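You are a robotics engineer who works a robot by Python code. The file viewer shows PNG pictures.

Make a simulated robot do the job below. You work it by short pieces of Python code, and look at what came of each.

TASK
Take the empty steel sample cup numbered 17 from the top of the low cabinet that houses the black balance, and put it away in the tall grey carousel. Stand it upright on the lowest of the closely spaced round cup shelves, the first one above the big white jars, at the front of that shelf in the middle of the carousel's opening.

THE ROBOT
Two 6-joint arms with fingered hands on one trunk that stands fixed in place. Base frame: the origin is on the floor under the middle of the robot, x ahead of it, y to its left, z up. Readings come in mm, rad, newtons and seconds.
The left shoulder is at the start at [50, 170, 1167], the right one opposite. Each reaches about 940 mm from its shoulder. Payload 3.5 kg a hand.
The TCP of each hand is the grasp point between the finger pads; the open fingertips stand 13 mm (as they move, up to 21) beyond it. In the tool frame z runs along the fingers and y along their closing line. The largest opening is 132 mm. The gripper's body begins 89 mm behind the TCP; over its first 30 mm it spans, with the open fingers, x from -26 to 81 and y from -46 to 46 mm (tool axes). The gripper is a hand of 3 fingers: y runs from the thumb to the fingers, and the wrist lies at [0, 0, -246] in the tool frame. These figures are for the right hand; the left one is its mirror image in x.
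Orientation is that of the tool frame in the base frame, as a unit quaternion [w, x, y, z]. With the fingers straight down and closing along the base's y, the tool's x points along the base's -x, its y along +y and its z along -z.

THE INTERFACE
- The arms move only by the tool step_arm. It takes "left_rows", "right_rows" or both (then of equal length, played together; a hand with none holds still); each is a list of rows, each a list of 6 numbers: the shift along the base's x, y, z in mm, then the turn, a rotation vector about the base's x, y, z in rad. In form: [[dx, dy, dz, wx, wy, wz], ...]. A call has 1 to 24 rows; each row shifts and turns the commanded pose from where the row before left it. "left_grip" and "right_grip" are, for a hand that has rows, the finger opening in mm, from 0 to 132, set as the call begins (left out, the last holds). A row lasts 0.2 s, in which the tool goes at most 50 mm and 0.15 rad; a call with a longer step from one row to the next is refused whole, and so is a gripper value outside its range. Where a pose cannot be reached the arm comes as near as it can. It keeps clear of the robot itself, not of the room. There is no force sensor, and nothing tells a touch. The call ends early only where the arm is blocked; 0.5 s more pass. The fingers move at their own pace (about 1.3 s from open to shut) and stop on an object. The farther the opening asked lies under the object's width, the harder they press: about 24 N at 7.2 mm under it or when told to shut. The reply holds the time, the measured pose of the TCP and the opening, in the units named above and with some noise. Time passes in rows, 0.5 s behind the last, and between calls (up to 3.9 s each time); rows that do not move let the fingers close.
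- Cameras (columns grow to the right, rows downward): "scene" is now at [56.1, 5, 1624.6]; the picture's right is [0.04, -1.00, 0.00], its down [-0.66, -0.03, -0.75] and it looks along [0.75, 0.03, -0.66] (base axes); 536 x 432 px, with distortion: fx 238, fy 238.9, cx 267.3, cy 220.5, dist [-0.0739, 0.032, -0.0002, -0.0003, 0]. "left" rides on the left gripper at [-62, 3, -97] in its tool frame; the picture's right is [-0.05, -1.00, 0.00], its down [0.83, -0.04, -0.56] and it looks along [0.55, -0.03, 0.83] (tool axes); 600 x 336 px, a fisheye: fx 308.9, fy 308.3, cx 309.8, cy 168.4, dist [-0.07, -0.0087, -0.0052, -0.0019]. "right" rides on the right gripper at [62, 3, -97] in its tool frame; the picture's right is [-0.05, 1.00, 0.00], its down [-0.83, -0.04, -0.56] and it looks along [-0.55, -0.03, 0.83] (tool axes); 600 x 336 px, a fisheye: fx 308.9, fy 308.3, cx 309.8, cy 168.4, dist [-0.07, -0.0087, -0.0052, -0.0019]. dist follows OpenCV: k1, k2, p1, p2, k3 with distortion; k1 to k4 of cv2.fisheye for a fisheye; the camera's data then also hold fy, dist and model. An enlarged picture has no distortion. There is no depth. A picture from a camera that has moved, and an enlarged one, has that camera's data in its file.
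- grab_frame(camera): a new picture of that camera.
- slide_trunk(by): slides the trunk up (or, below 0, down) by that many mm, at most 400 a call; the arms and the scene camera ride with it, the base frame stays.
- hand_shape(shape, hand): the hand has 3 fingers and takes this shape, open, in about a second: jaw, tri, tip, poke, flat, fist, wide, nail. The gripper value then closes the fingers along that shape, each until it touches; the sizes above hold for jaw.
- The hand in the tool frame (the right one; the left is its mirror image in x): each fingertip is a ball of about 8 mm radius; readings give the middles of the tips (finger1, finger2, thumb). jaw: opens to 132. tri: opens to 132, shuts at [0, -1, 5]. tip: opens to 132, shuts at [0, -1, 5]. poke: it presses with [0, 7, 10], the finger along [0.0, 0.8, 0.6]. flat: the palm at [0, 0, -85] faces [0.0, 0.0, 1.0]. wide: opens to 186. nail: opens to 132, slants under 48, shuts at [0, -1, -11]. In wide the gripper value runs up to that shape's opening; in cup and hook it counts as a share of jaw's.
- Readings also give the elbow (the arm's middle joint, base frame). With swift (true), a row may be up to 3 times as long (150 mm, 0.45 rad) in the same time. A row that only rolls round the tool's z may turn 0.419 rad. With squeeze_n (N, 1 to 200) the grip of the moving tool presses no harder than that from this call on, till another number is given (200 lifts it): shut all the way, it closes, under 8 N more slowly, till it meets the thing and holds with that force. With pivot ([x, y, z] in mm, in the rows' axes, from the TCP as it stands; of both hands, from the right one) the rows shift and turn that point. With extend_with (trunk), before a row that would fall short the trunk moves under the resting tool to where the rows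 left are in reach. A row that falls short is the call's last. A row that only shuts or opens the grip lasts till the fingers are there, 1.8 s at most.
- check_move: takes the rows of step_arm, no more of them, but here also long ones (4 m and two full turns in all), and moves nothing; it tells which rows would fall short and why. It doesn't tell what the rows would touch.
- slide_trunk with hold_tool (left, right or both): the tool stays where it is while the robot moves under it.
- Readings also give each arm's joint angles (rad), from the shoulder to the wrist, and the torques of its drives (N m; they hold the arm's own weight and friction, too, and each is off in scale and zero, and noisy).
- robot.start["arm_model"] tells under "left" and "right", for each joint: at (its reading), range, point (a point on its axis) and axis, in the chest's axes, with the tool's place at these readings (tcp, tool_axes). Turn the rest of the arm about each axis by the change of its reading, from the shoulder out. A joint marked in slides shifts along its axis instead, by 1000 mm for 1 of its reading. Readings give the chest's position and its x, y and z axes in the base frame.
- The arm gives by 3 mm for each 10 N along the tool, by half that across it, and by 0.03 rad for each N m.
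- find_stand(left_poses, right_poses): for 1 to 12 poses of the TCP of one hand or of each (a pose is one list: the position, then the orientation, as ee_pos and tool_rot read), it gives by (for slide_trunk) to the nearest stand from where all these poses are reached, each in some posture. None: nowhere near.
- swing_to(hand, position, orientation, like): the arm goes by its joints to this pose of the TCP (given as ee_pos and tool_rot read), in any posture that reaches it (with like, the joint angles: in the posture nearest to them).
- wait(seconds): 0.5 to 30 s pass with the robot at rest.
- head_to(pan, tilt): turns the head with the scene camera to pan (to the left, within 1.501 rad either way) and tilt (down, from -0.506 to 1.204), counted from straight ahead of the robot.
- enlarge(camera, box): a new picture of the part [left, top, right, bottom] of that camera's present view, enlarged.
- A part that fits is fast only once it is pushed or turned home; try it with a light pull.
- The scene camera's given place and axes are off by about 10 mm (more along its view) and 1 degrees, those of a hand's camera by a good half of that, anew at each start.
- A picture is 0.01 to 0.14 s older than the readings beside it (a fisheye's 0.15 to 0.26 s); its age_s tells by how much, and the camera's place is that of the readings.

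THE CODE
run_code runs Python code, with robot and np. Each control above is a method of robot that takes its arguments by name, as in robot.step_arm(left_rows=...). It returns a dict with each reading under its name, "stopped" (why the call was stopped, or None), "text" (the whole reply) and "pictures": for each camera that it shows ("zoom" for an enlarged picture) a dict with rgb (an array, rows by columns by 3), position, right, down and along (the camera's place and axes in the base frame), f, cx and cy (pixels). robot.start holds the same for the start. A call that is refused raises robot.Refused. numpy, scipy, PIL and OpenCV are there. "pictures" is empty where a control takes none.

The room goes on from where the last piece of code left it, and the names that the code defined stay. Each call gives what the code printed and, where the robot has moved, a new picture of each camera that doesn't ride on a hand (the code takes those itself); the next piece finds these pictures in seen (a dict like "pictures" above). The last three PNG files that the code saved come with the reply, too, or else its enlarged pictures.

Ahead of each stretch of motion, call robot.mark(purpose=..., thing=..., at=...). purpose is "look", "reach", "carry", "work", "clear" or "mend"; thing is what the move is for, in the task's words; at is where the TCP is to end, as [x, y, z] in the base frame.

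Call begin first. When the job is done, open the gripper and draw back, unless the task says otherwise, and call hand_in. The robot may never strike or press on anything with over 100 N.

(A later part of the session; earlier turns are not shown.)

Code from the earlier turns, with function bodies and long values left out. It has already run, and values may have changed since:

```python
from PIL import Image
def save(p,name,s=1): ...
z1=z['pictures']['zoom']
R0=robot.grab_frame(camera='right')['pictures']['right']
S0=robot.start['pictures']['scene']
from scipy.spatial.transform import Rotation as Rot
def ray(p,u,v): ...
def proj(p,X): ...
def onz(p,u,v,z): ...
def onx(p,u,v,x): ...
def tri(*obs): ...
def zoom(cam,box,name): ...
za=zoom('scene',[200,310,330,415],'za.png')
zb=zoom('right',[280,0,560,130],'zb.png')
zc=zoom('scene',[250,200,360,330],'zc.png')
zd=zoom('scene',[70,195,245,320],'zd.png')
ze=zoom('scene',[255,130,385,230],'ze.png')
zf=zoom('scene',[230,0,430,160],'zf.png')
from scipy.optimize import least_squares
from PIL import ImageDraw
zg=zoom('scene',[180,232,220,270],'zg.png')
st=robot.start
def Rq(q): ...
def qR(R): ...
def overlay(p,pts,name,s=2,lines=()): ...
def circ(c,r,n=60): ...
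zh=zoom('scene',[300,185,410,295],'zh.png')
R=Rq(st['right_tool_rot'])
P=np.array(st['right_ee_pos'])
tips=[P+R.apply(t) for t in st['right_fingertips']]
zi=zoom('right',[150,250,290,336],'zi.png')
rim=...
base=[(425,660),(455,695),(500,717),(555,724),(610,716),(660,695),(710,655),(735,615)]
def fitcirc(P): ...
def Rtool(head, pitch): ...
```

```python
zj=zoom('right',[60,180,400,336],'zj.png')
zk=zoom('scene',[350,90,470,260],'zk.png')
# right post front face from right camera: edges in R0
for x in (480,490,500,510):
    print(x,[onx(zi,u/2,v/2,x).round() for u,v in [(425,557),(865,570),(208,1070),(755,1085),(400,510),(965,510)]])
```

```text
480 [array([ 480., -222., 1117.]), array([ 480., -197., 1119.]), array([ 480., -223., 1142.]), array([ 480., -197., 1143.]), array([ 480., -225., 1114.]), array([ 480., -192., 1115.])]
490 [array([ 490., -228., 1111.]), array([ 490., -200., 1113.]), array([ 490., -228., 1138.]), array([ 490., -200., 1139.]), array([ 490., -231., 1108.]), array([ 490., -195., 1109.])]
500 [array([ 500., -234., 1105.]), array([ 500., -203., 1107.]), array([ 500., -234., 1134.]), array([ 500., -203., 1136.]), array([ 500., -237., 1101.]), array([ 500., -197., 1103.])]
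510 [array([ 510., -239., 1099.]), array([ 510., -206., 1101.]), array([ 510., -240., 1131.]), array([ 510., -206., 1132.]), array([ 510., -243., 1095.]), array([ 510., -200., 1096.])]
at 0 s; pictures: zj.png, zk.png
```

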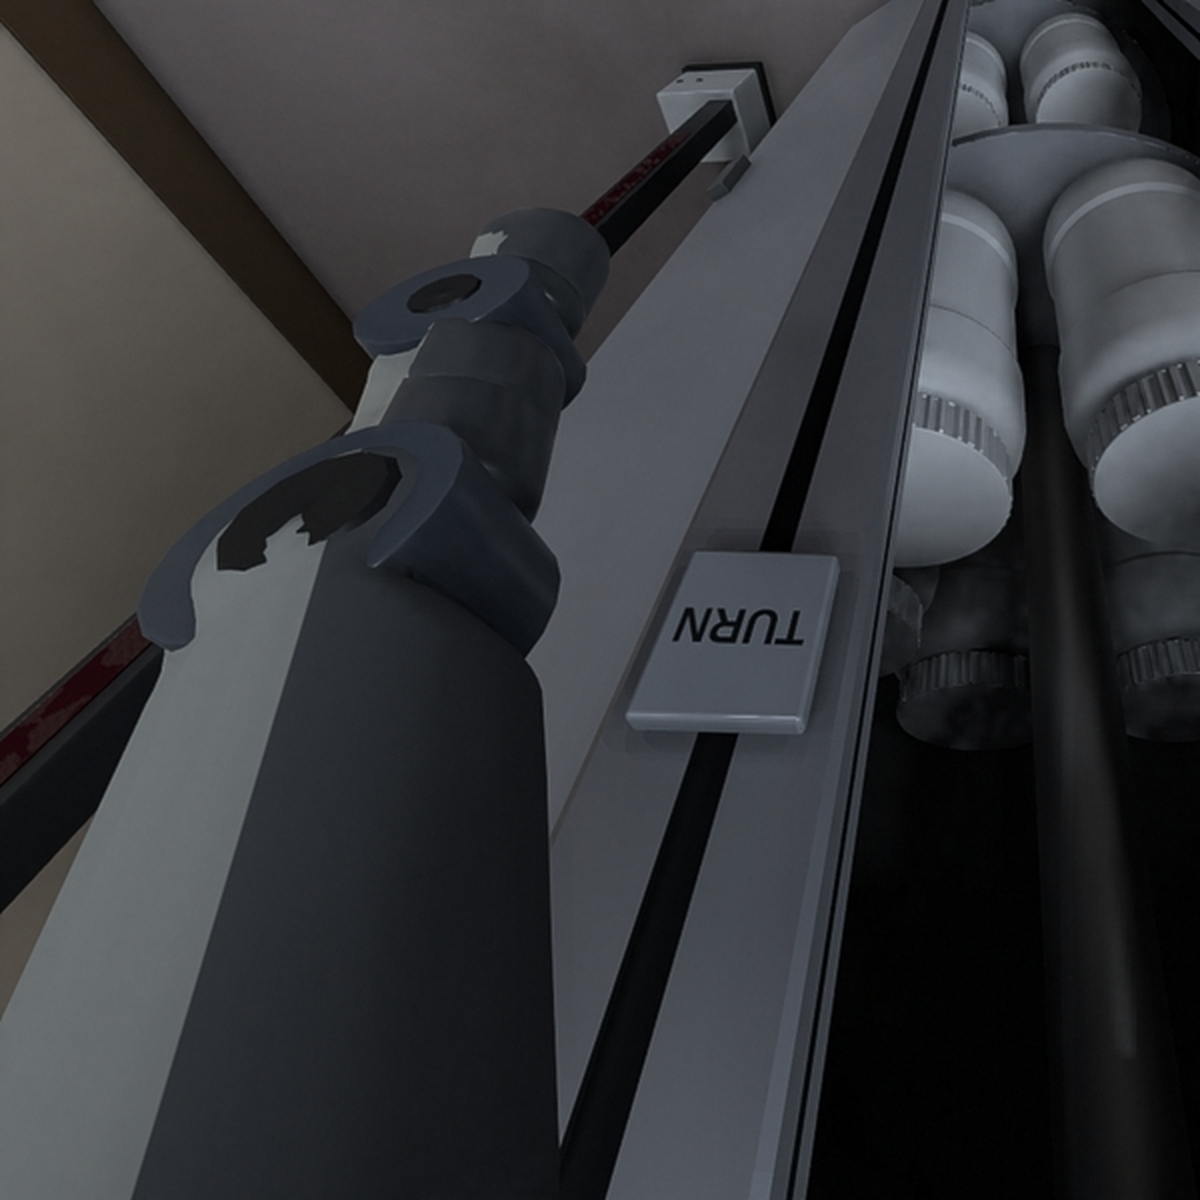

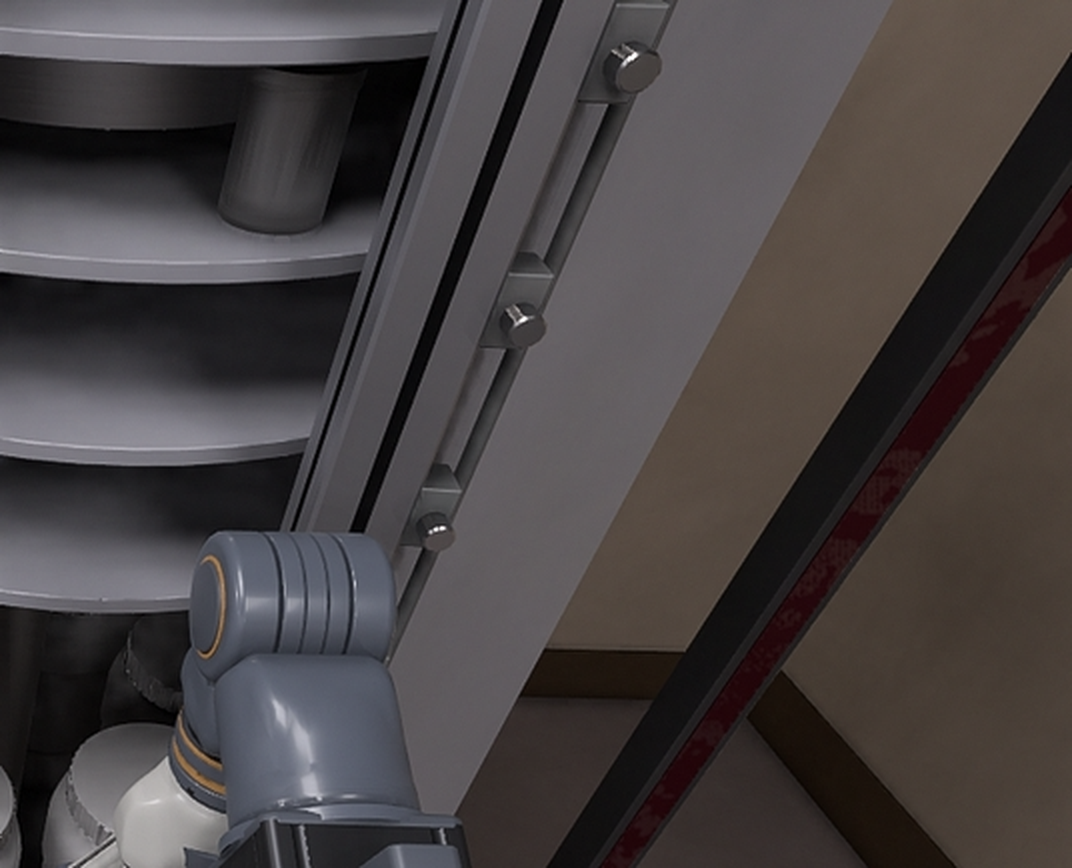

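```python
print('side panel',onz(za,372/2,218/2,0).round(),onz(za,480/2,370/2,0).round())
def ease(n):
    t=np.arange(1,n+1)/n
    return 0.65*(t*t*(3-2*t))+0.35*t
def rows_from(P0,R0_,Ps,Rs):
    out=[];p=np.array(P0,float);r=R0_
    for P,Rr in zip(Ps,Rs):
        out.append([*map(float,np.array(P)-p),*map(float,(Rr*r.inv()).as_rotvec())]);p=np.array(P,float);r=Rr
    return out
def lin(P0,Ra,P1,Rb,n,via=None):
    P0=np.array(P0,float);P1=np.array(P1,float);rv=(Rb*Ra.inv()).as_rotvec()
    s=ease(n)
    if via is None: Ps=[P0+(P1-P0)*a for a in s]
    else: Ps=[(1-a)**2*P0+2*a*(1-a)*np.array(via,float)+a*a*P1 for a in s]
    return Ps,[Rot.from_rotvec(rv*a)*Ra for a in s]
def report(Ps,Rs,rows,sh):
    for P,Rr,r in zip(Ps,Rs,rows):
        w=P+Rr.apply([0,0,-246]);d=w-np.array(sh);L=np.linalg.norm(d)
        print(np.round(P),'wrist',w.round(),'L',round(L),'el',round(np.degrees(np.arcsin(d[2]/L))),'bend',round(np.degrees(np.arccos(d@Rr.apply([0,0,1])/L))),'step',round(np.linalg.norm(r[:3])),round(np.linalg.norm(r[3:]),3))
PL=np.array(st['left_ee_pos']);RL=Rq(st['left_tool_rot'])
PR=np.array(st['right_ee_pos']);RR=Rq(st['right_tool_rot'])
n=17
P1=np.array([507,345,1045.]);R1=Rtool(-40,10)
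Ps,Rs=lin(PL,RL,P1,R1,n,via=[450,490,1085]); rowsL=rows_from(PL,RL,Ps,Rs); report(Ps,Rs,rowsL,[50,170,1167])
c=np.array([50,-170,0.])
PsR=[c+Rot.from_euler('z',-26*a,degrees=True).apply(PR-c) for a in ease(n)];RsR=[Rot.from_euler('z',-26*a,degrees=True)*RR for a in ease(n)]
rowsR=rows_from(PR,RR,PsR,RsR);print(PsR[-1])
print(robot.check_move(left_rows=rowsL,right_rows=rowsR)['text'])
```

```text
side panel [703. 187.   0.] [590.  87.   0.]
[ 390.  587. 1077.] wrist [ 381.  590. 1322.] L 557 el 16 bend 106 step 7 0.042
[ 395.  578. 1077.] wrist [ 374.  587. 1322.] L 550 el 16 bend 105 step 9 0.06
[ 401.  568. 1078.] wrist [ 364.  583. 1320.] L 541 el 16 bend 104 step 12 0.076
[ 408.  555. 1078.] wrist [ 353.  579. 1316.] L 531 el 16 bend 103 step 15 0.089
[ 417.  541. 1078.] wrist [ 342.  575. 1310.] L 519 el 16 bend 101 step 17 0.1
[ 425.  525. 1077.] wrist [ 331.  570. 1300.] L 506 el 15 bend 100 step 18 0.108
[ 434.  507. 1076.] wrist [ 320.  565. 1286.] L 493 el 14 bend 98 step 20 0.115
[ 444.  489. 1074.] wrist [ 312.  559. 1269.] L 480 el 12 bend 96 step 21 0.118
[ 453.  470. 1072.] wrist [ 305.  553. 1249.] L 468 el 10 bend 94 step 22 0.119
[ 462.  450. 1069.] wrist [ 301.  547. 1227.] L 457 el 8 bend 93 step 22 0.118
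[ 471.  431. 1065.] wrist [ 300.  540. 1203.] L 448 el 5 bend 91 step 22 0.115
[ 479.  412. 1061.] wrist [ 300.  533. 1179.] L 441 el 2 bend 90 step 21 0.108
[ 487.  394. 1057.] wrist [ 303.  525. 1155.] L 436 el -2 bend 89 step 20 0.1
[ 494.  378. 1054.] wrist [ 308.  518. 1133.] L 434 el -4 bend 89 step 18 0.089
[ 499.  364. 1050.] wrist [ 313.  511. 1114.] L 434 el -7 bend 89 step 15 0.076
[ 504.  353. 1047.] wrist [ 318.  505. 1099.] L 434 el -9 bend 89 step 12 0.06
[ 507.  345. 1045.] wrist [ 321.  501. 1088.] L 435 el -10 bend 89 step 9 0.042
[ 402.46098267 -341.79544725 1080.8       ]
every row is in reach
left fingertips at the last pose, as now bent (base frame): [[560.0, 397.0, 1058.0], [557.0, 399.0, 1034.0], [462.0, 284.0, 1046.0]]
right fingertips at the last pose, as now bent (base frame): [[424.0, -270.0, 1076.0], [445.0, -281.0, 1076.0], [369.0, -409.0, 1077.0]]
at 0 s; pictures: scene
```

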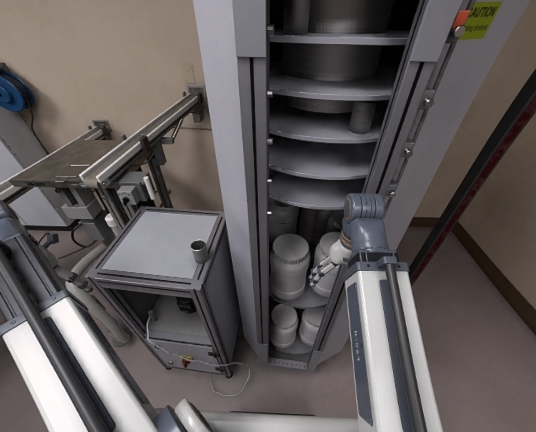

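```python
print(proj(R0,[[597,267,1000],[465,238,955]]))
zl=zoom('right',[500,80,600,260],'zl.png')
overlay(zl,[[597,267,1020],[597,267,950],[467,240,950]],'zl.png')
```

```text
[[600.11609161 209.76983916]
 [604.04198954 117.98665148]]
at 0 s; pictures: zl.png
```

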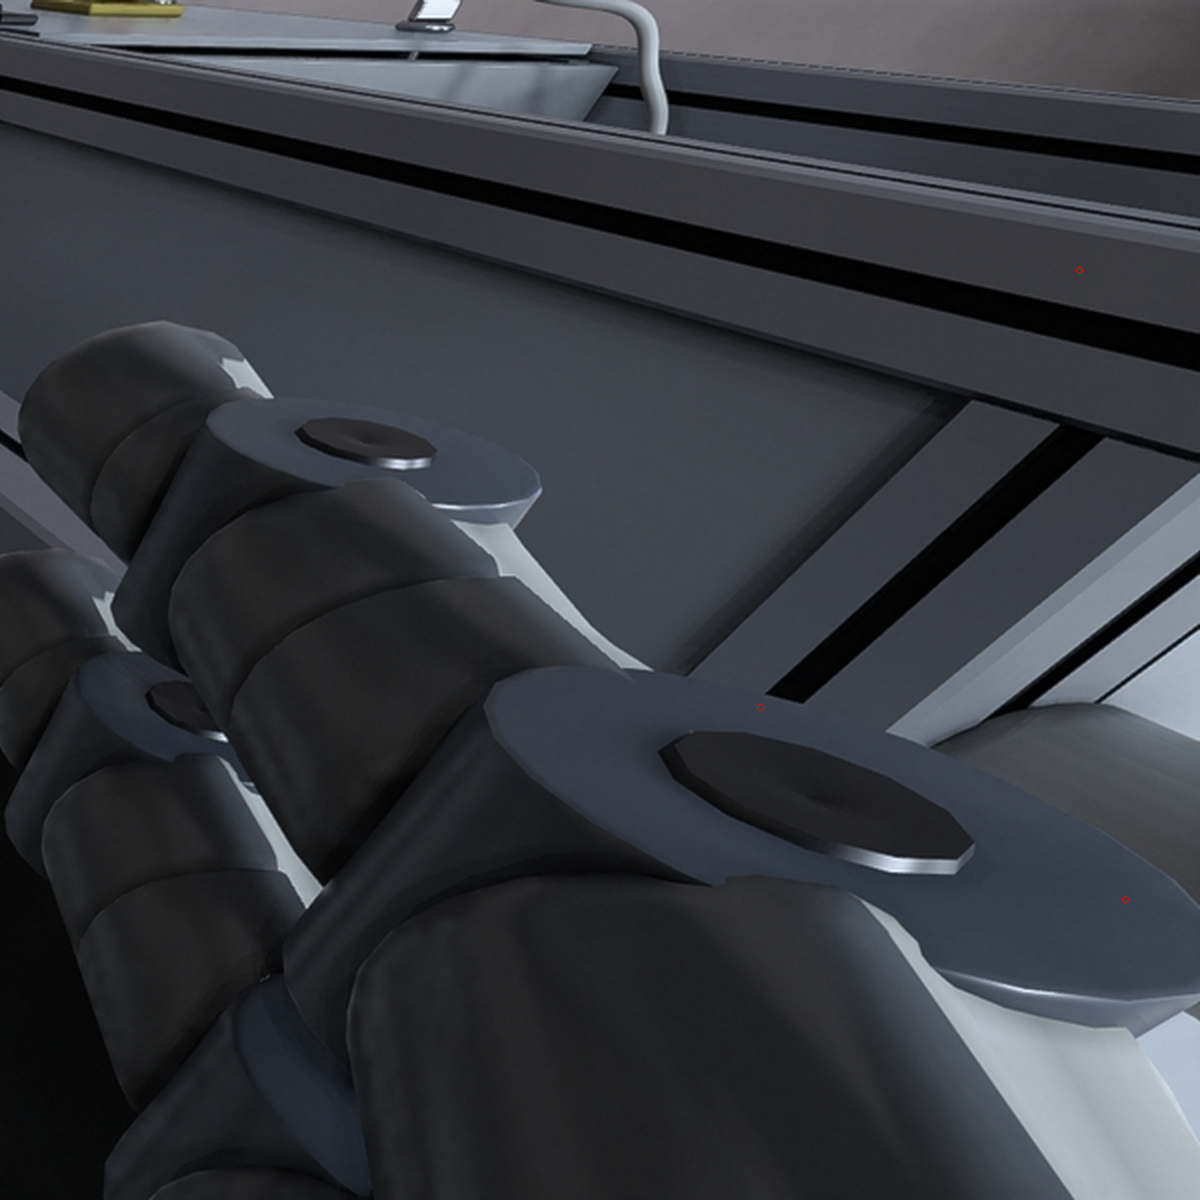

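```python
print(tri((zg,657/2,697/2),(zl,990/2,716/2)))
print(tri((zg,605/2,717/2),(zl,1025/2,706/2)))
print(tri((zg,503/2,718/2),(zl,1100/2,703/2)))
zm=zoom('right',[570,130,600,250],'zm.png')
print({k:v for k,v in zm.items() if k!='rgb'})
```

```text
(array([552.7, 235.2, 993. ]), [6.8, 6.8])
(array([550.3, 242.5, 991.8]), [7.3, 7.3])
(array([549.2, 257.3, 992.5]), [7.6, 7.6])
{'position': array([ 380. , -166.2, 1178.6]), 'right': array([ 0.0522,  0.9986, -0.0011]), 'down': array([ 0.8325, -0.0429,  0.5524]), 'along': array([ 0.5515, -0.0297, -0.8336]), 'f': 792.9, 'cx': -946.9, 'cy': 181.4, 'age_s': 0.232}
at 0 s; pictures: zm.png
```

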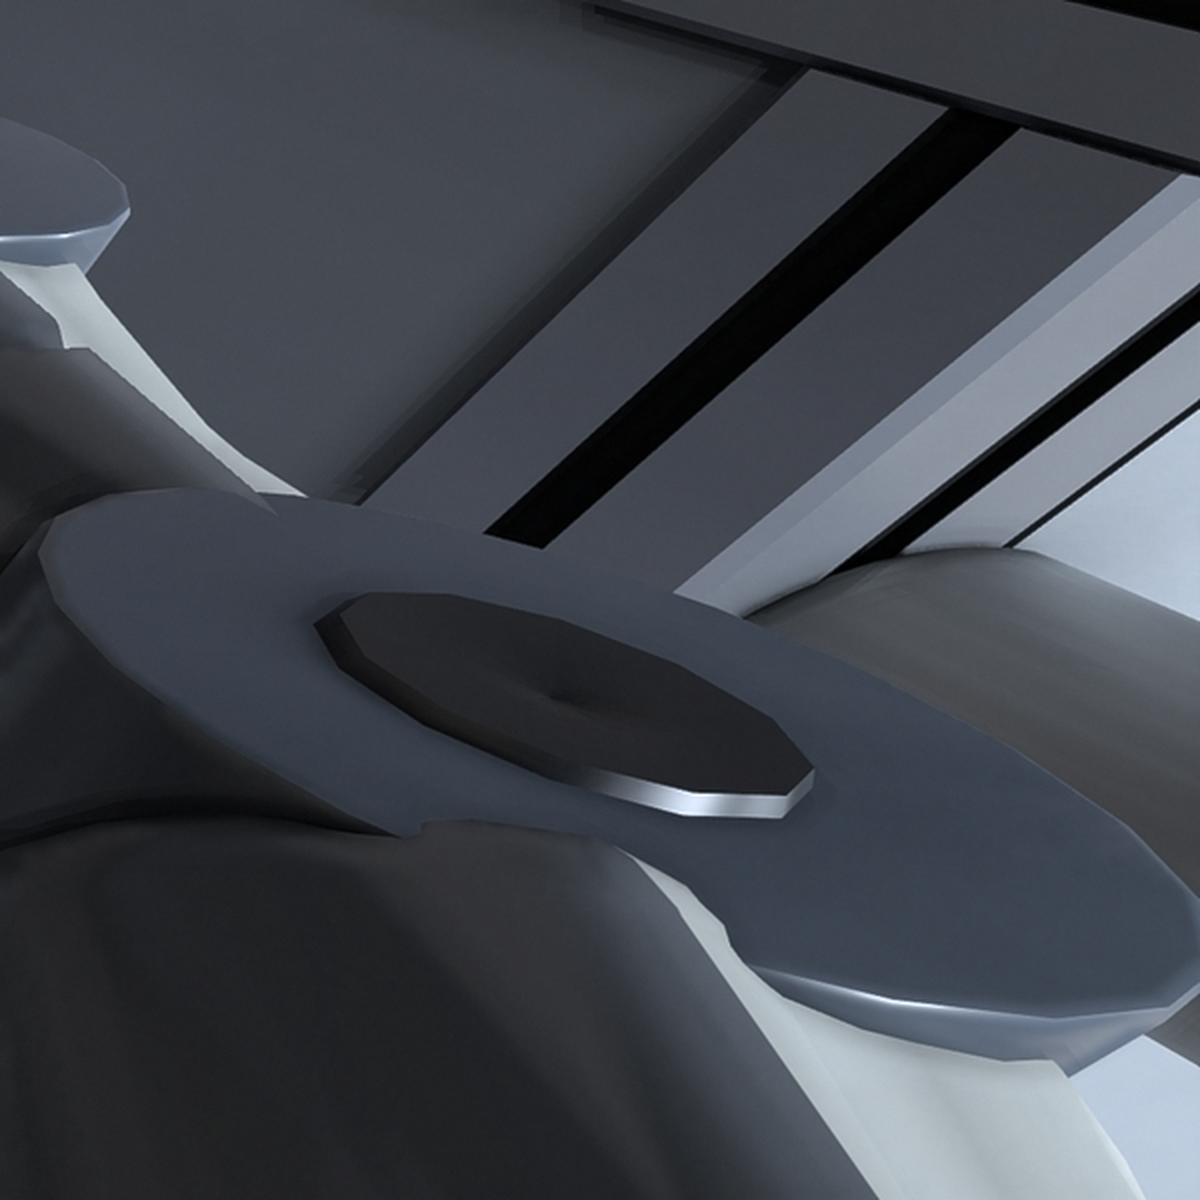

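```python
P1=np.array([482,338,1078.]);R1=Rtool(-45,9)
Ps,Rs=lin(PL,RL,P1,R1,n,via=[420,480,1100]); rowsL=rows_from(PL,RL,Ps,Rs); report(Ps,Rs,rowsL,[50,170,1167])
ck=robot.check_move(left_rows=rowsL,right_rows=rowsR)['text']; print(ck)
if 'every row is in reach' in ck:
    robot.mark(purpose='reach',thing='steel sample cup 17',at=P1.tolist())
    r=robot.step_arm(left_rows=rowsL,right_rows=rowsR,left_grip=95); print(r['text'])
    cmdP,cmdR=P1,R1
    st1=r
    L1=robot.grab_frame(camera='left')['pictures']['left']; save(L1,'l1.png',2)
    S1=robot.grab_frame(camera='scene')['pictures']['scene']
    z1s=zoom('scene',[110,190,230,290],'z1s.png')
```

```text
[ 389.  586. 1077.] wrist [ 380.  590. 1323.] L 557 el 16 bend 106 step 6 0.043
[ 391.  577. 1079.] wrist [ 370.  587. 1324.] L 549 el 17 bend 105 step 9 0.062
[ 395.  566. 1081.] wrist [ 358.  583. 1324.] L 539 el 17 bend 105 step 12 0.078
[ 399.  552. 1083.] wrist [ 344.  579. 1321.] L 527 el 17 bend 104 step 14 0.092
[ 404.  537. 1085.] wrist [ 330.  575. 1316.] L 515 el 17 bend 103 step 16 0.103
[ 410.  520. 1087.] wrist [ 317.  571. 1308.] L 502 el 16 bend 103 step 18 0.112
[ 417.  502. 1088.] wrist [ 304.  566. 1297.] L 489 el 15 bend 102 step 19 0.118
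[ 424.  482. 1088.] wrist [ 294.  562. 1282.] L 476 el 14 bend 101 step 20 0.122
[ 431.  463. 1089.] wrist [ 287.  557. 1264.] L 464 el 12 bend 100 step 21 0.123
[ 439.  443. 1088.] wrist [ 282.  551. 1244.] L 453 el 10 bend 99 step 21 0.122
[ 446.  423. 1087.] wrist [ 281.  545. 1222.] L 444 el 7 bend 98 step 21 0.118
[ 454.  404. 1086.] wrist [ 283.  539. 1200.] L 438 el 4 bend 97 step 20 0.112
[ 461.  386. 1084.] wrist [ 287.  532. 1178.] L 433 el 2 bend 97 step 19 0.103
[ 468.  370. 1082.] wrist [ 293.  526. 1158.] L 431 el -1 bend 96 step 17 0.092
[ 474.  357. 1081.] wrist [ 299.  519. 1141.] L 430 el -4 bend 96 step 15 0.078
[ 479.  346. 1079.] wrist [ 305.  514. 1126.] L 430 el -5 bend 96 step 12 0.062
[ 482.  338. 1078.] wrist [ 310.  510. 1116.] L 431 el -7 bend 96 step 8 0.043
every row is in reach
left fingertips at the last pose, as now bent (base frame): [[539.0, 385.0, 1091.0], [536.0, 388.0, 1067.0], [432.0, 281.0, 1079.0]]
right fingertips at the last pose, as now bent (base frame): [[424.0, -270.0, 1076.0], [445.0, -281.0, 1076.0], [369.0, -409.0, 1077.0]]
time: 4.5
left_ee_pos: [480.7, 336.0, 1079.4]
left_tool_rot: [0.599, 0.288, 0.705, -0.249]
left_width: 92.6
left_shape: jaw
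left_fingertips: [[-12.1, 55.3, 4.7], [12.1, 55.0, 4.6], [0.1, -57.7, 3.5]]
left_joint angles: [0.92, 1.463, 0.0, 0.007, 1.396, -1.681, -0.124]
left_joint torques: [-0.55, 8.14, -0.07, -3.06, 0.96, -0.27, 0.02]
left_elbow: [246.1, 429.1, 1129.7]
right_ee_pos: [402.8, -341.6, 1080.8]
right_tool_rot: [-0.003, 0.223, 0.975, 0.0]
right_width: 131.8
right_shape: jaw
right_fingertips: [[12.5, 74.7, 4.6], [-12.5, 73.5, 4.4], [-0.5, -75.1, 4.6]]
right_joint angles: [0.454, 1.96, 0.0, 0.005, -0.002, -1.963, -1.576]
right_joint torques: [0.33, 9.83, -0.7, 9.27, 0.06, 0.0, -0.02]
right_elbow: [320.4, -301.0, 1291.9]
left joints allow a turn about the tool's z of: [2.793, -3.142]
right joints allow a turn about the tool's z of: [4.538, -1.396]
trunk travel left (down, up): [-652.0, 58.0]
chest position: [0.6, 0.7, 1165.5]
chest axes: [[1.0, 0.0, -0.0005], [0.0, 1.0, -0.0002], [0.0005, 0.0002, 1.0]]
head pan, tilt: [0.044, 0.726]
at 4 s; pictures: scene, l1.png, z1s.png
```

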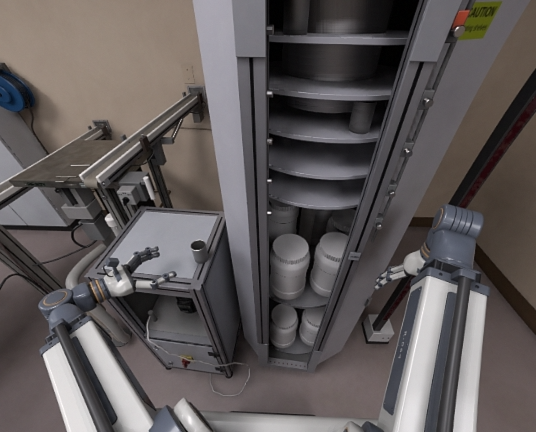

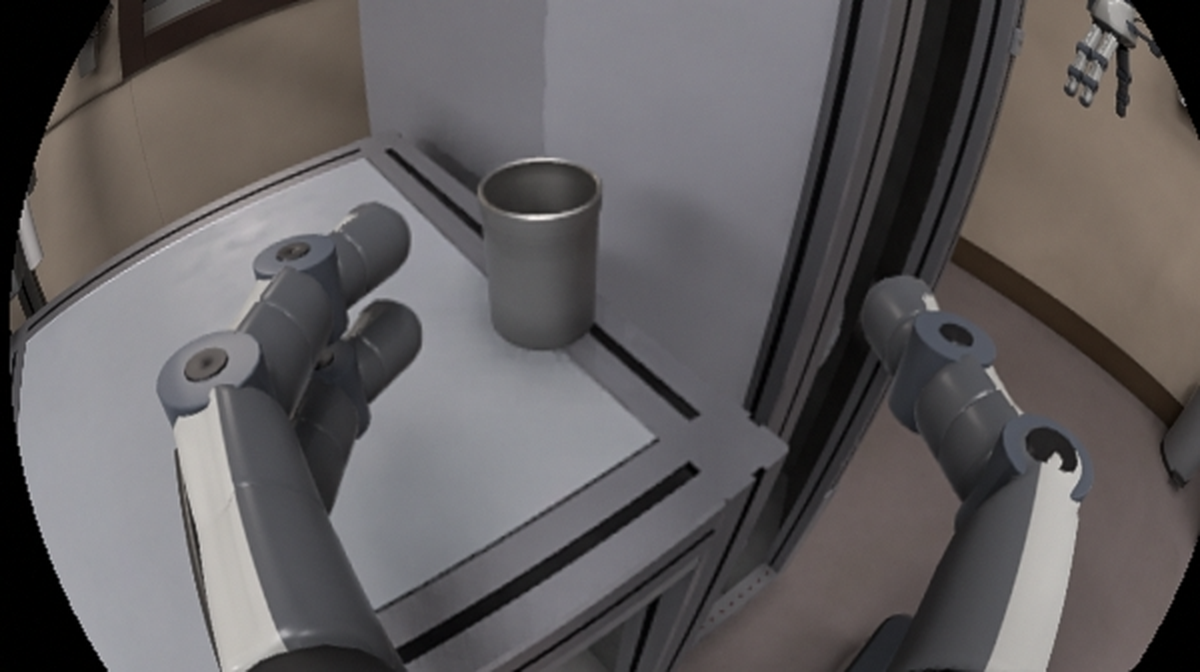

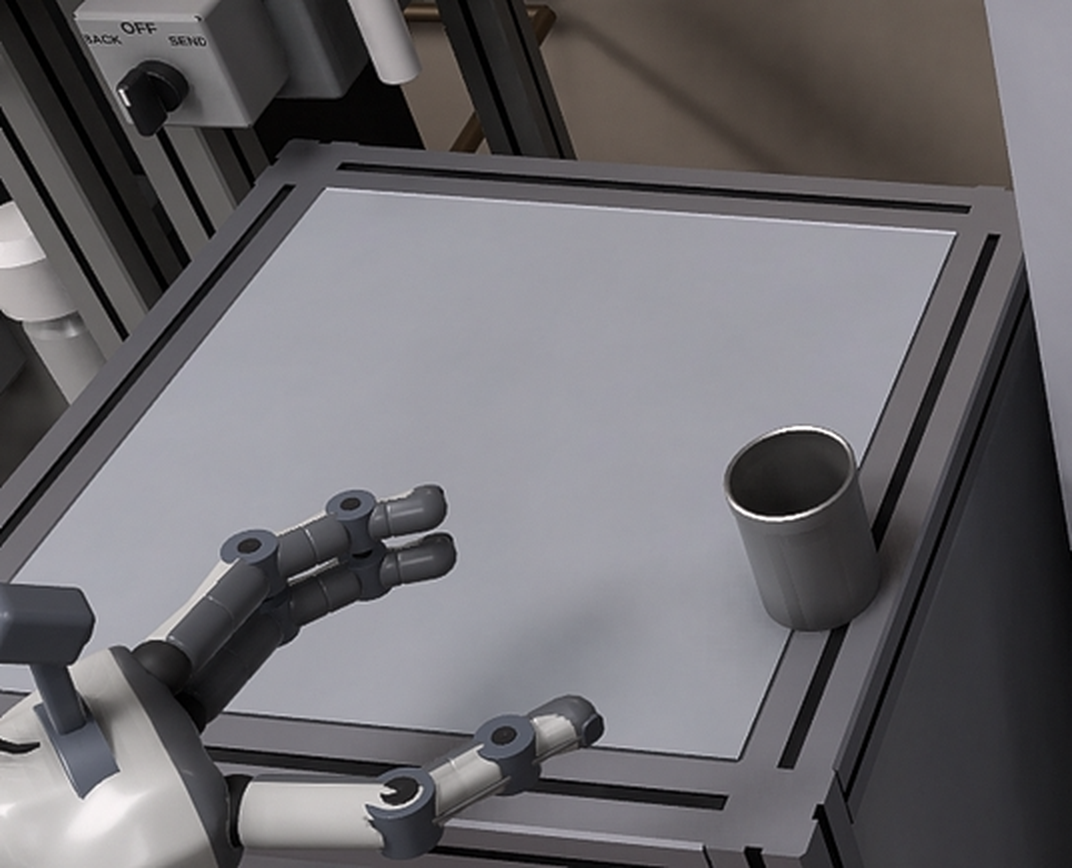

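```python
zl1=zoom('left',[225,65,405,245],'zl1.png')
zl2=zoom('left',[130,60,480,260],'zl2.png')
R=Rq(st1['left_tool_rot']); P=np.array(st1['left_ee_pos'])
tipsL=[P+R.apply(t) for t in st1['left_fingertips']]
overlay(zl2,tipsL,'zl2.png')
overlay(z1s,tipsL,'z1s.png')
print([ (proj(z1s,t)*2).round() for t in tipsL],[ (proj(zl2,t)*2).round() for t in tipsL])
```

```text
[array([[410., 481.]]), array([[421., 532.]]), array([[555., 697.]])] [array([[204., 502.]]), array([[242., 653.]]), array([[1026.,  622.]])]
at 4 s; pictures: zl1.png, zl2.png, z1s.png
```

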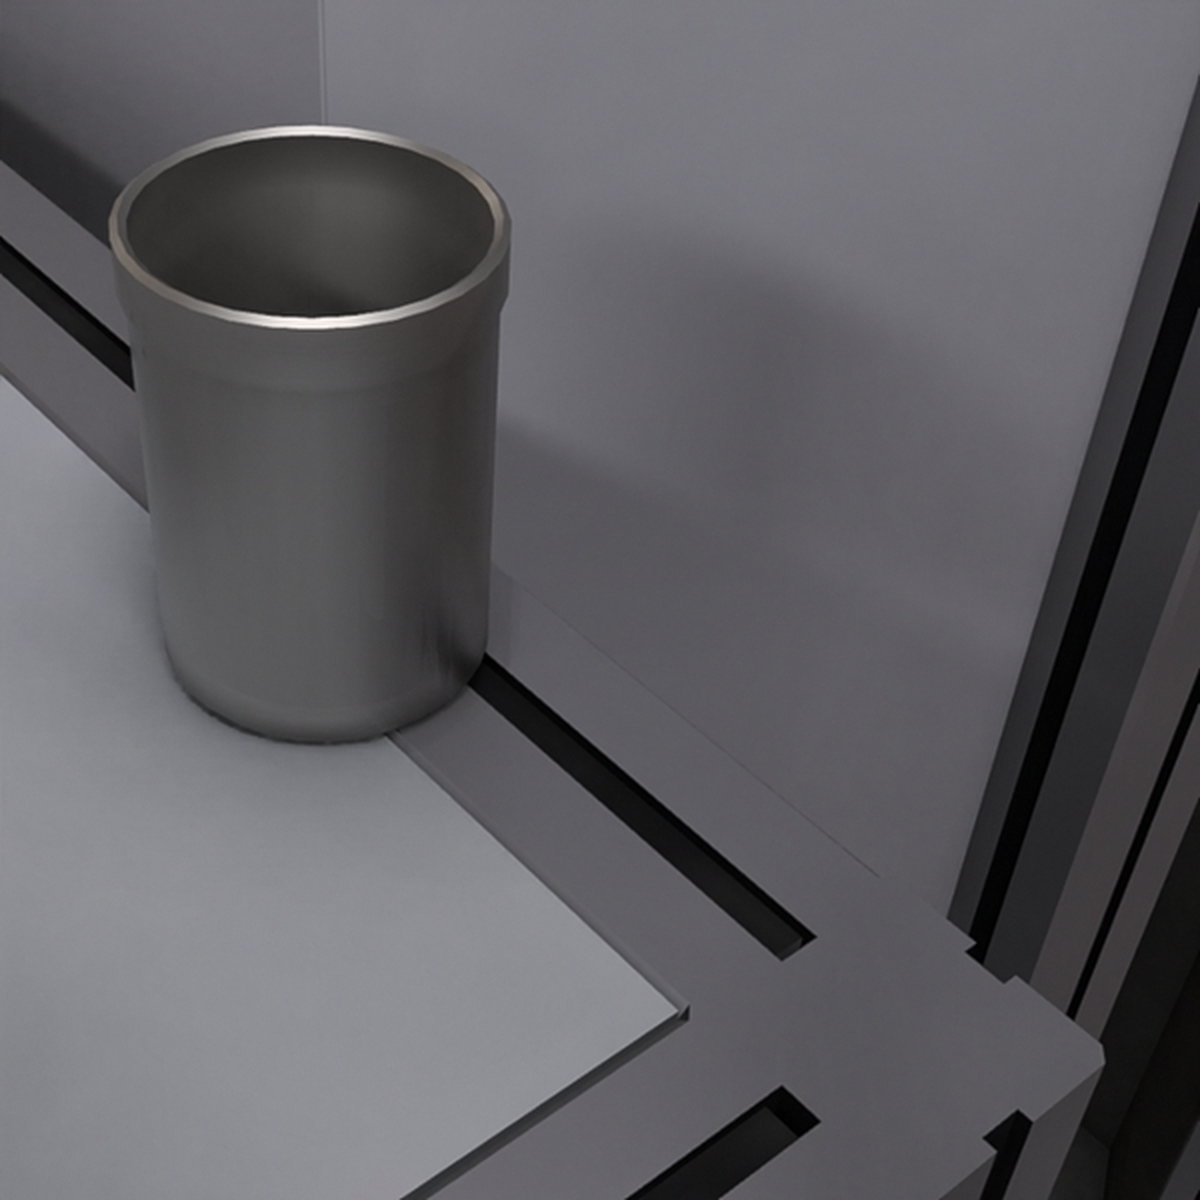

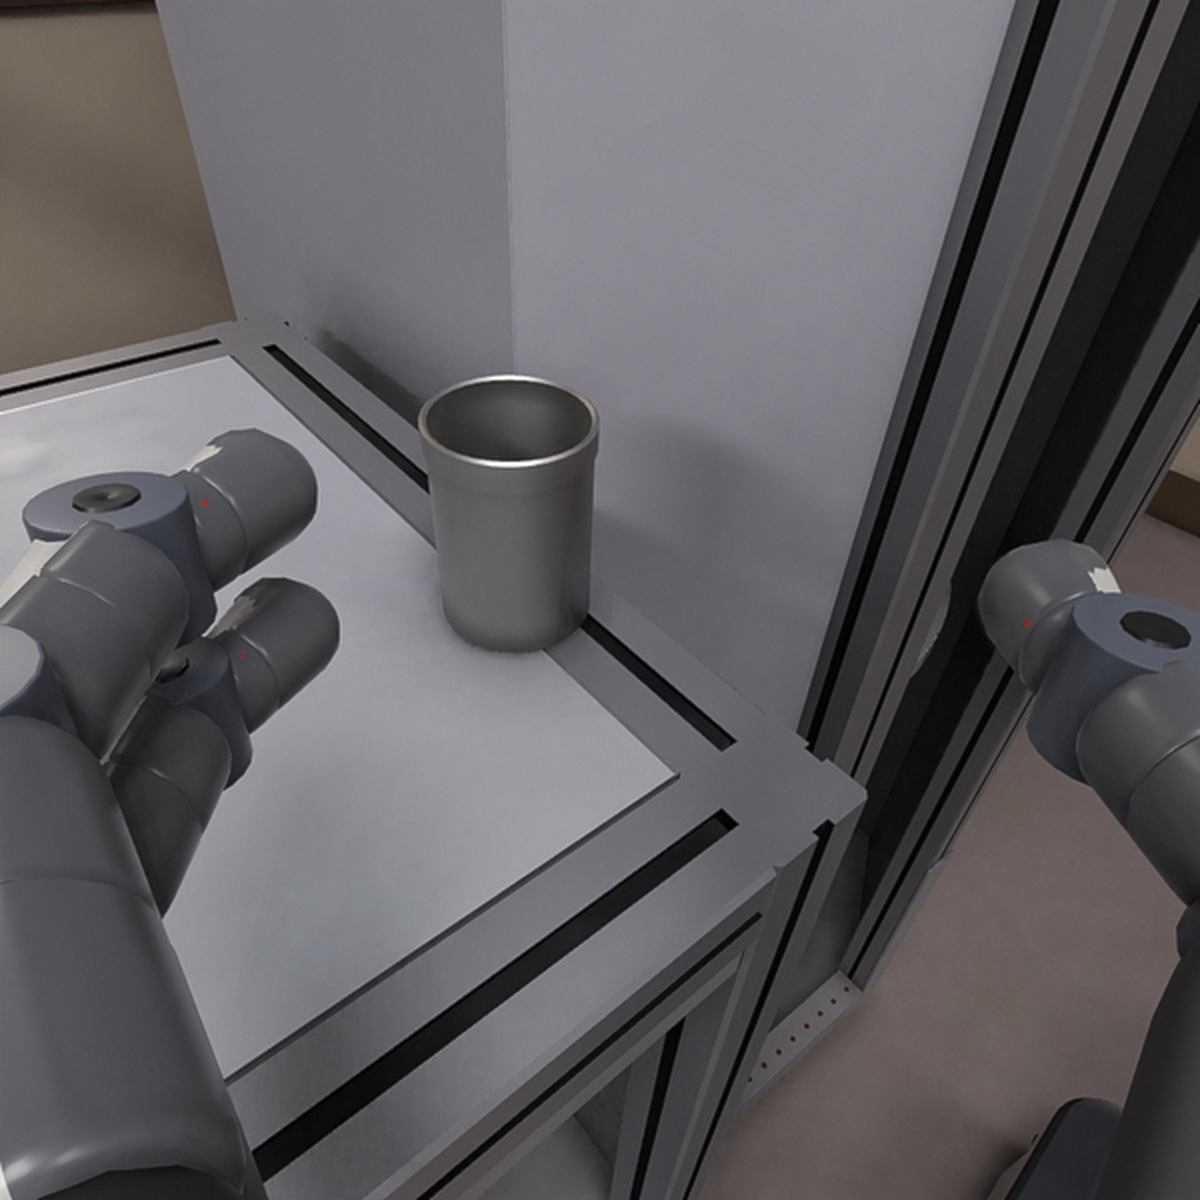

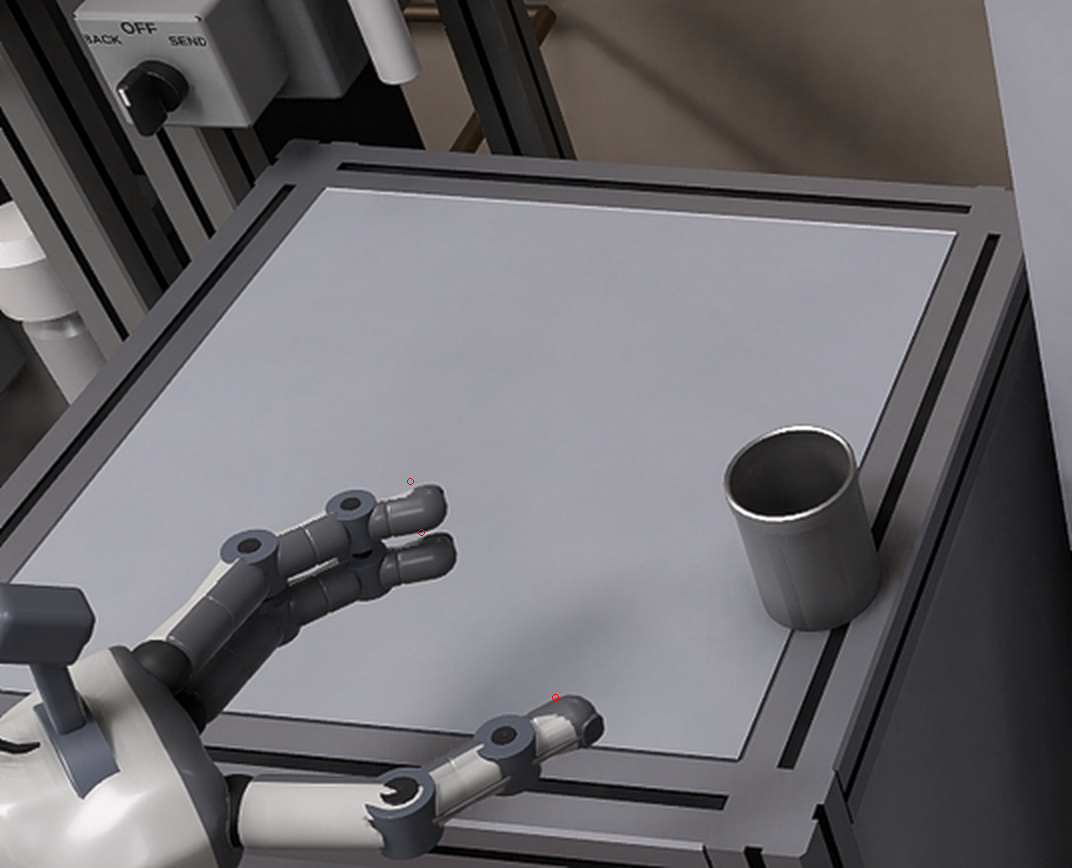

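```python
def corr(p,e):
    B=np.stack([p['right'],p['down'],p['along']],1)
    B2=B@Rot.from_rotvec(e[3:6]).as_matrix()
    q=dict(p);q['position']=np.array(p['position'])+B@e[:3];q['right'],q['down'],q['along']=B2.T
    return q
def px(u,v): return ((u+.5)/2-.5,(v+.5)/2-.5)
CI={'s':0,'l':1,'r':2}
known=[('l',zl2,(255,492),tipsL[0],1.5),('l',zl2,(285,632),tipsL[1],1.5),('l',zl2,(1048,602),tipsL[2],1.5),
 ('s',z1s,(424,508),tipsL[0],2),('s',z1s,(433,555),tipsL[1],2),('s',z1s,(577,720),tipsL[2],2),
 ('s',zh,(183,718),tips[1],3),('s',zh,(192,773),tips[0],3),
 ('r',R0,(245,338),tips[2],2),('r',R0,(1042,250),tips[0],2),('r',R0,(1010,352),tips[1],2)]
R=Rq(st1['right_tool_rot']); P=np.array(st1['right_ee_pos']); tipsR1=[P+R.apply(t) for t in st1['right_fingertips']]
known+=[('l',L1,(1085,99),tipsR1[0],5),('l',L1,(1070,90),tipsR1[1],5),('l',L1,(1122,108),tipsR1[2],5)]
tracks={
 'top_c':[('s',z1s,(741,759)),('l',zl1,(683,1014))],
 'top_g1':[('s',z1s,(779,767)),('l',zl1,(782,961))],
 'top_g2':[('s',z1s,(793,768)),('l',zl1,(817,937))],
 'top_g3':[('s',z1s,(727,796)),('l',zl1,(781,1086))],
 'top_g4':[('s',z1s,(723,809)),('l',zl1,(820,1121))],
 'top_f':[('s',z1s,(956,232)),('l',zl2,(229,356))],
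 'top_f1':[('s',z1s,(990,234)),('l',zl2,(262,347))],
 'top_f2':[('s',z1s,(1000,235)),('l',zl2,(275,345))],
 'top_cup':[('s',zg,(503,718)),('r',zm,(1005,547)),('l',zl1,(388,735))],
 'dot_R':[('s',za,(853,459)),('r',zb,(77,680)),('l',zl2,(847,989))],
 'dot_L':[('s',za,(579,418)),('r',zb,(221,688))],
 'pl_1':[('s',za,(477,266)),('r',zb,(333,718))],
 'pl_2':[('s',za,(555,279)),('r',zb,(284,715))],
 'pl_3':[('s',za,(926,333)),('r',zb,(61,705))],
 'pl_4':[('s',za,(992,340)),('r',zb,(21,704))],
}
def miss(p,uv,X):
    o,d=ray(p,*px(*uv)); w=X-o; t=w@d; m=w-t*d
    return m,t
def bundle(known,tracks,x0=None):
    names=list(tracks); X0=[tri(*[(p,*px(*uv)) for c,p,uv in tracks[k]])[0] for k in names]
    x=np.r_[np.zeros(18),np.ravel(X0)]
    sig=np.r_[[6,6,10],[.012]*3,[3.5,3.5,5],[.007]*3,[3.5,3.5,5],[.007]*3]
    def res(x):
        E=x[:18].reshape(3,6);Xs=dict(zip(names,x[18:].reshape(-1,3)));out=[x[:18]/sig]
        for c,p,uv,X,s in known: out.append(miss(corr(p,E[CI[c]]),uv,X)[0]/s)
        for k in names:
            for c,p,uv in tracks[k]:
                m,t=miss(corr(p,E[CI[c]]),uv,Xs[k]); out.append(m/(0.5+0.0015*t))
        for g in ('top','dot','pl'):
            zs=np.array([Xs[k][2] for k in names if k.startswith(g+'_')]); out.append((zs-zs.mean())/0.7)
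        return np.concatenate(out)
    s=least_squares(res,x,x_scale=np.r_[sig,np.ones(len(x)-18)*3],loss='soft_l1')
    return s.x[:18].reshape(3,6),dict(zip(names,s.x[18:].reshape(-1,3))),s
E,Xs,s=bundle(known,tracks)
np.set_printoptions(suppress=True,precision=4,linewidth=150)
print(E,s.cost); 
for k,v in Xs.items(): print(k,v.round(1))
for c,p,uv,X,sg in known: print(c,miss(corr(p,E[CI[c]]),uv,X)[0].round(1))
ztop=np.mean([v[2] for k,v in Xs.items() if k.startswith('top')])
rimL=[(110,225),(135,178),(200,140),(310,124),(420,140),(490,180),(512,230),(490,275),(420,313),(310,329),(200,311),(135,270)]
baseL=[(175,680),(215,718),(270,739),(330,743),(390,734),(440,712),(475,678)]
for nm,p,rm,bs in (('s',corr(zg,E[0]),rim,base),('l',corr(zl1,E[1]),rimL,baseL)):
    print(nm,'base',fitcirc(np.array([onz(p,*px(u,v),ztop+2) for u,v in bs])))
    for h in (62,66,70,74): print(nm,h,fitcirc(np.array([onz(p,*px(u,v),ztop+h) for u,v in rm])))
```

```text
[[-2.2099 -4.1149 -0.2892  0.0059 -0.0033  0.0019]
 [-4.2419  2.0049 -3.6608 -0.0044 -0.0029 -0.0004]
 [-2.4813 -1.4072 22.1864 -0.0003 -0.0062 -0.0075]] 9.462177437660712
top_c [511.1 281.4 961.6]
top_g1 [508.2 265.2 961.7]
top_g2 [507.6 258.8 961.8]
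top_g3 [494.8 280.9 961.8]
top_g4 [488.3 281.  961.7]
top_f [830.8 260.6 961.8]
top_f1 [830.5 243.6 961.7]
top_f2 [829.  237.7 961.8]
top_cup [575.2 277.1 961.8]
dot_R [ 528.2 -187.2   82.3]
dot_L [547.4  15.3  82.3]
pl_1 [539.2  83.4 375.6]
pl_2 [533.7  32.2 375.5]
pl_3 [ 512.7 -200.5  375.5]
pl_4 [ 509.9 -241.8  375.5]
l [0.4 0.1 0.5]
l [-0.3  0.3 -0.4]
l [-0.1  0.3 -0.4]
s [ 0.5 -0.3  0.3]
s [-0.2 -0.9 -0.7]
s [-1.5  2.  -0. ]
s [ 1.3 -1.8  1.3]
s [-0.   0.2 -0.1]
r [-0.3  0.2 -0.4]
r [-0.3  0.1 -0.1]
r [ 1.7 -0.7  0.7]
l [-1.4 -0.  -0. ]
l [ 0.2 -0.2  2. ]
l [ 0.8  0.4 -4.3]
s base (array([597.6, 269.8]), np.float64(25.2), np.float64(0.13))
s 62 (array([606.5, 274.4]), np.float64(26.1), np.float64(0.23))
s 66 (array([602.9, 272.6]), np.float64(26.0), np.float64(0.22))
s 70 (array([599.2, 270.9]), np.float64(25.8), np.float64(0.22))
s 74 (array([595.6, 269.1]), np.float64(25.6), np.float64(0.22))
l base (array([597.3, 270.5]), np.float64(25.0), np.float64(0.09))
l 62 (array([612. , 258.6]), np.float64(28.1), np.float64(0.3))
l 66 (array([606.4, 263. ]), np.float64(27.2), np.float64(0.29))
l 70 (array([600.7, 267.3]), np.float64(26.4), np.float64(0.28))
l 74 (array([595. , 271.7]), np.float64(25.5), np.float64(0.27))
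at 4 s; pictures: none, as the robot has not moved
```

```python
k2=[k for k in known if k[0]!='r']
t2={k:[o for o in v if o[0]!='r'] for k,v in tracks.items()}; t2={k:v for k,v in t2.items() if len(v)>1}
import warnings; warnings.filterwarnings('ignore')
E2,Xs2,s2=bundle(k2,t2); print(E2,s2.cost)
for k,v in Xs2.items(): print(k,v.round(1))
print('raw',tri((z1s,*px(741,759)),(zl1,*px(683,1014))))
overlay(R0,tips,'r0.png')
zs1=zoom('scene',[255,125,385,230],'zs1.png')
```

```text
[[-3.0007 -4.0439 -1.6858  0.0063 -0.0016  0.0014]
 [-4.127   2.2713 -3.4775 -0.0036 -0.0034 -0.0002]
 [ 0.      0.      0.      0.     -0.     -0.    ]] 3.846278861338954
top_c [511.3 281.2 961.1]
top_g1 [508.4 265.  961.2]
top_g2 [507.8 258.6 961.3]
top_g3 [495.  280.7 961.3]
top_g4 [488.5 280.8 961.2]
top_f [832.  260.3 961.3]
top_f1 [831.7 243.2 961.2]
top_f2 [830.2 237.2 961.3]
top_cup [575.4 276.8 961.2]
dot_R [ 530.  -189.6   78.2]
raw (array([508.3, 274.2, 957.4]), [4.2, 4.2])
at 4 s; pictures: r0.png, zs1.png
```

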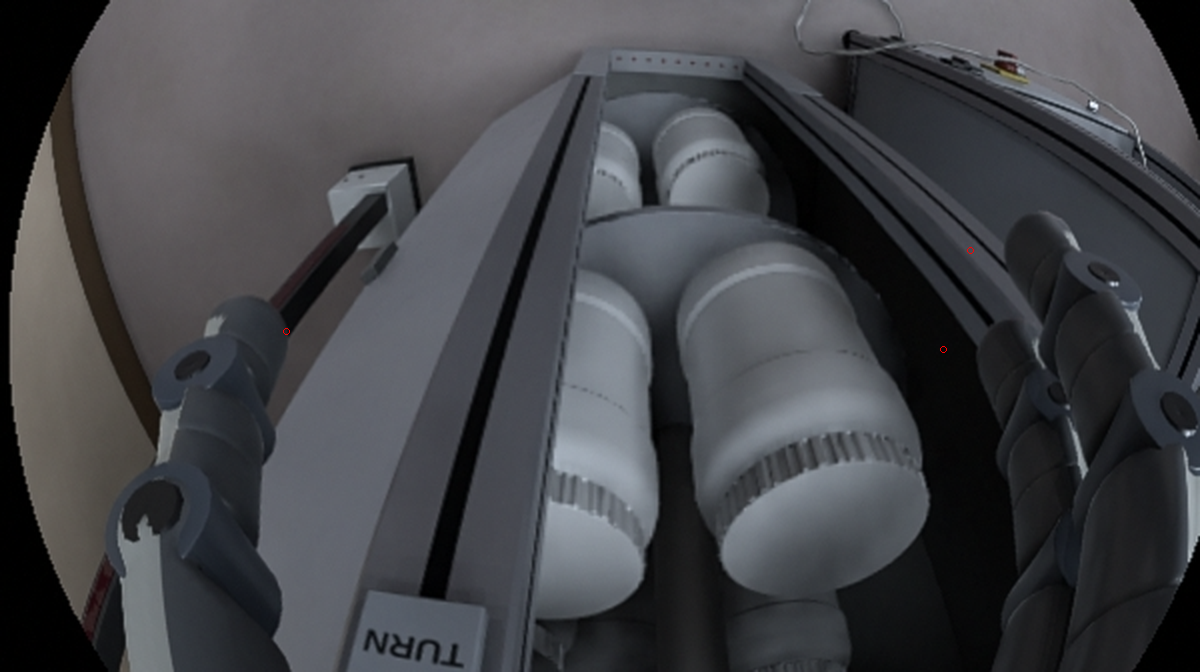

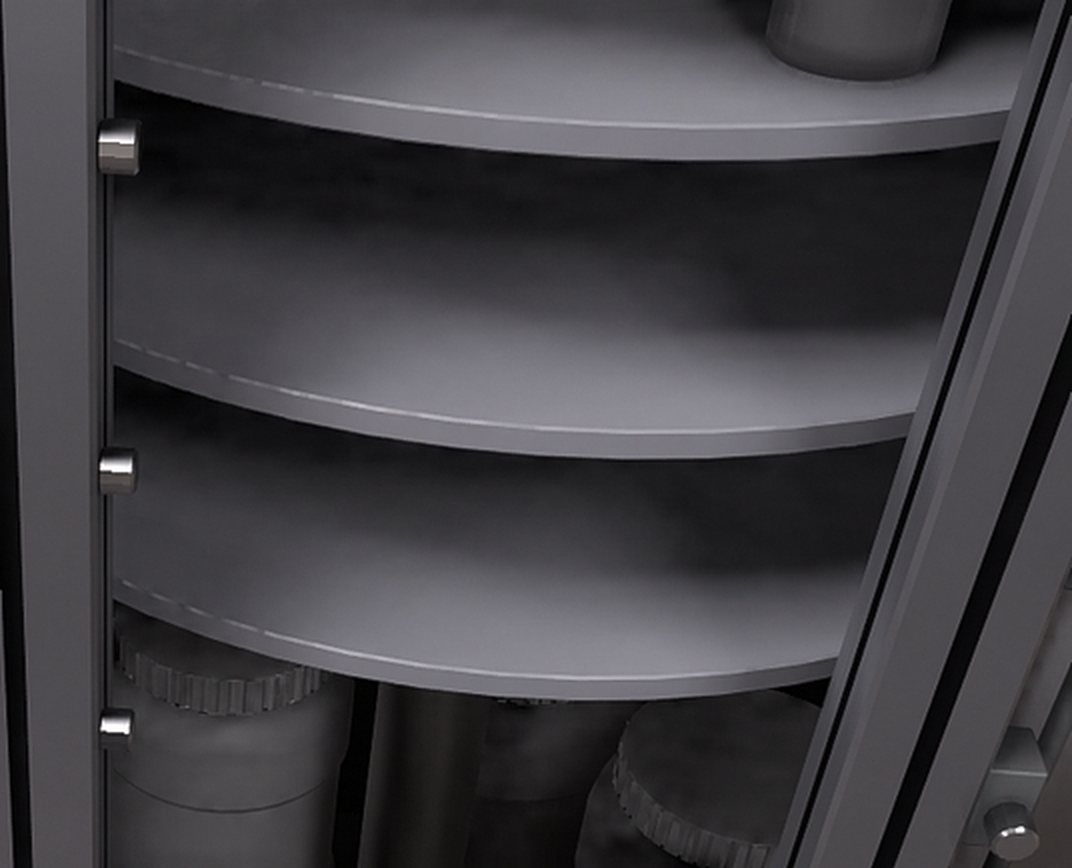

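```python
def circ_res(p,uvs,c,r,z):
    Pp=np.array([onz(p,*px(u,v),z) for u,v in uvs]); return np.hypot(Pp[:,0]-c[0],Pp[:,1]-c[1])-r
jar_s=[(300,628),(350,660),(420,687),(500,702),(560,705),(620,701),(670,690)]
jar_r=[(42,897),(100,880),(150,876),(220,882),(300,908),(370,962),(410,1020)]
f=lambda x:np.r_[circ_res(corr(zc,E[0]),jar_s,x[:2],x[2],x[3]),circ_res(corr(zb,E[2]),jar_r,x[:2],x[2],x[3])]
s=least_squares(f,[800,-110,250,600]);print(s.x,s.fun.round(1))
sh1=[(120,582),(200,613),(300,643),(400,663),(500,674),(600,678),(700,675),(830,657)]
sh2=[(120,342),(220,376),(320,400),(420,417),(520,428),(640,432),(780,427),(910,412)]
sh3=[(120,48),(220,72),(320,93),(440,110),(560,122),(700,127),(860,123),(1005,110)]
pS=corr(zs1,E[0])
for z1_ in (1200,1215,1230,1245):
    f=lambda x:np.r_[circ_res(pS,sh1,x[:2],x[2],z1_),circ_res(pS,sh2,x[:2],x[2],z1_+x[3]),circ_res(pS,sh3,x[:2],x[2],z1_+2*x[3])]
    s=least_squares(f,[800,-110,250,95]);print(z1_,s.x.round(1),'front',round(s.x[0]-s.x[2],1),s.fun.std().round(2))
```

```text
[ 850.7134 -132.8626  257.145   656.3454] [ 1.4  1.5 -0.3 -2.2 -2.1 -0.8  0.2  0.4  2.   1.2  0.5 -0.  -2.1  0.3]
1200 [ 893.9 -138.6  282.5  102. ] front 611.4 0.65
1215 [ 864.6 -133.5  272.6   98.4] front 592.0 0.63
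1230 [ 835.3 -128.4  262.7   94.9] front 572.6 0.61
1245 [ 806.  -123.3  252.8   91.3] front 553.2 0.58
at 4 s; pictures: none, as the robot has not moved
```

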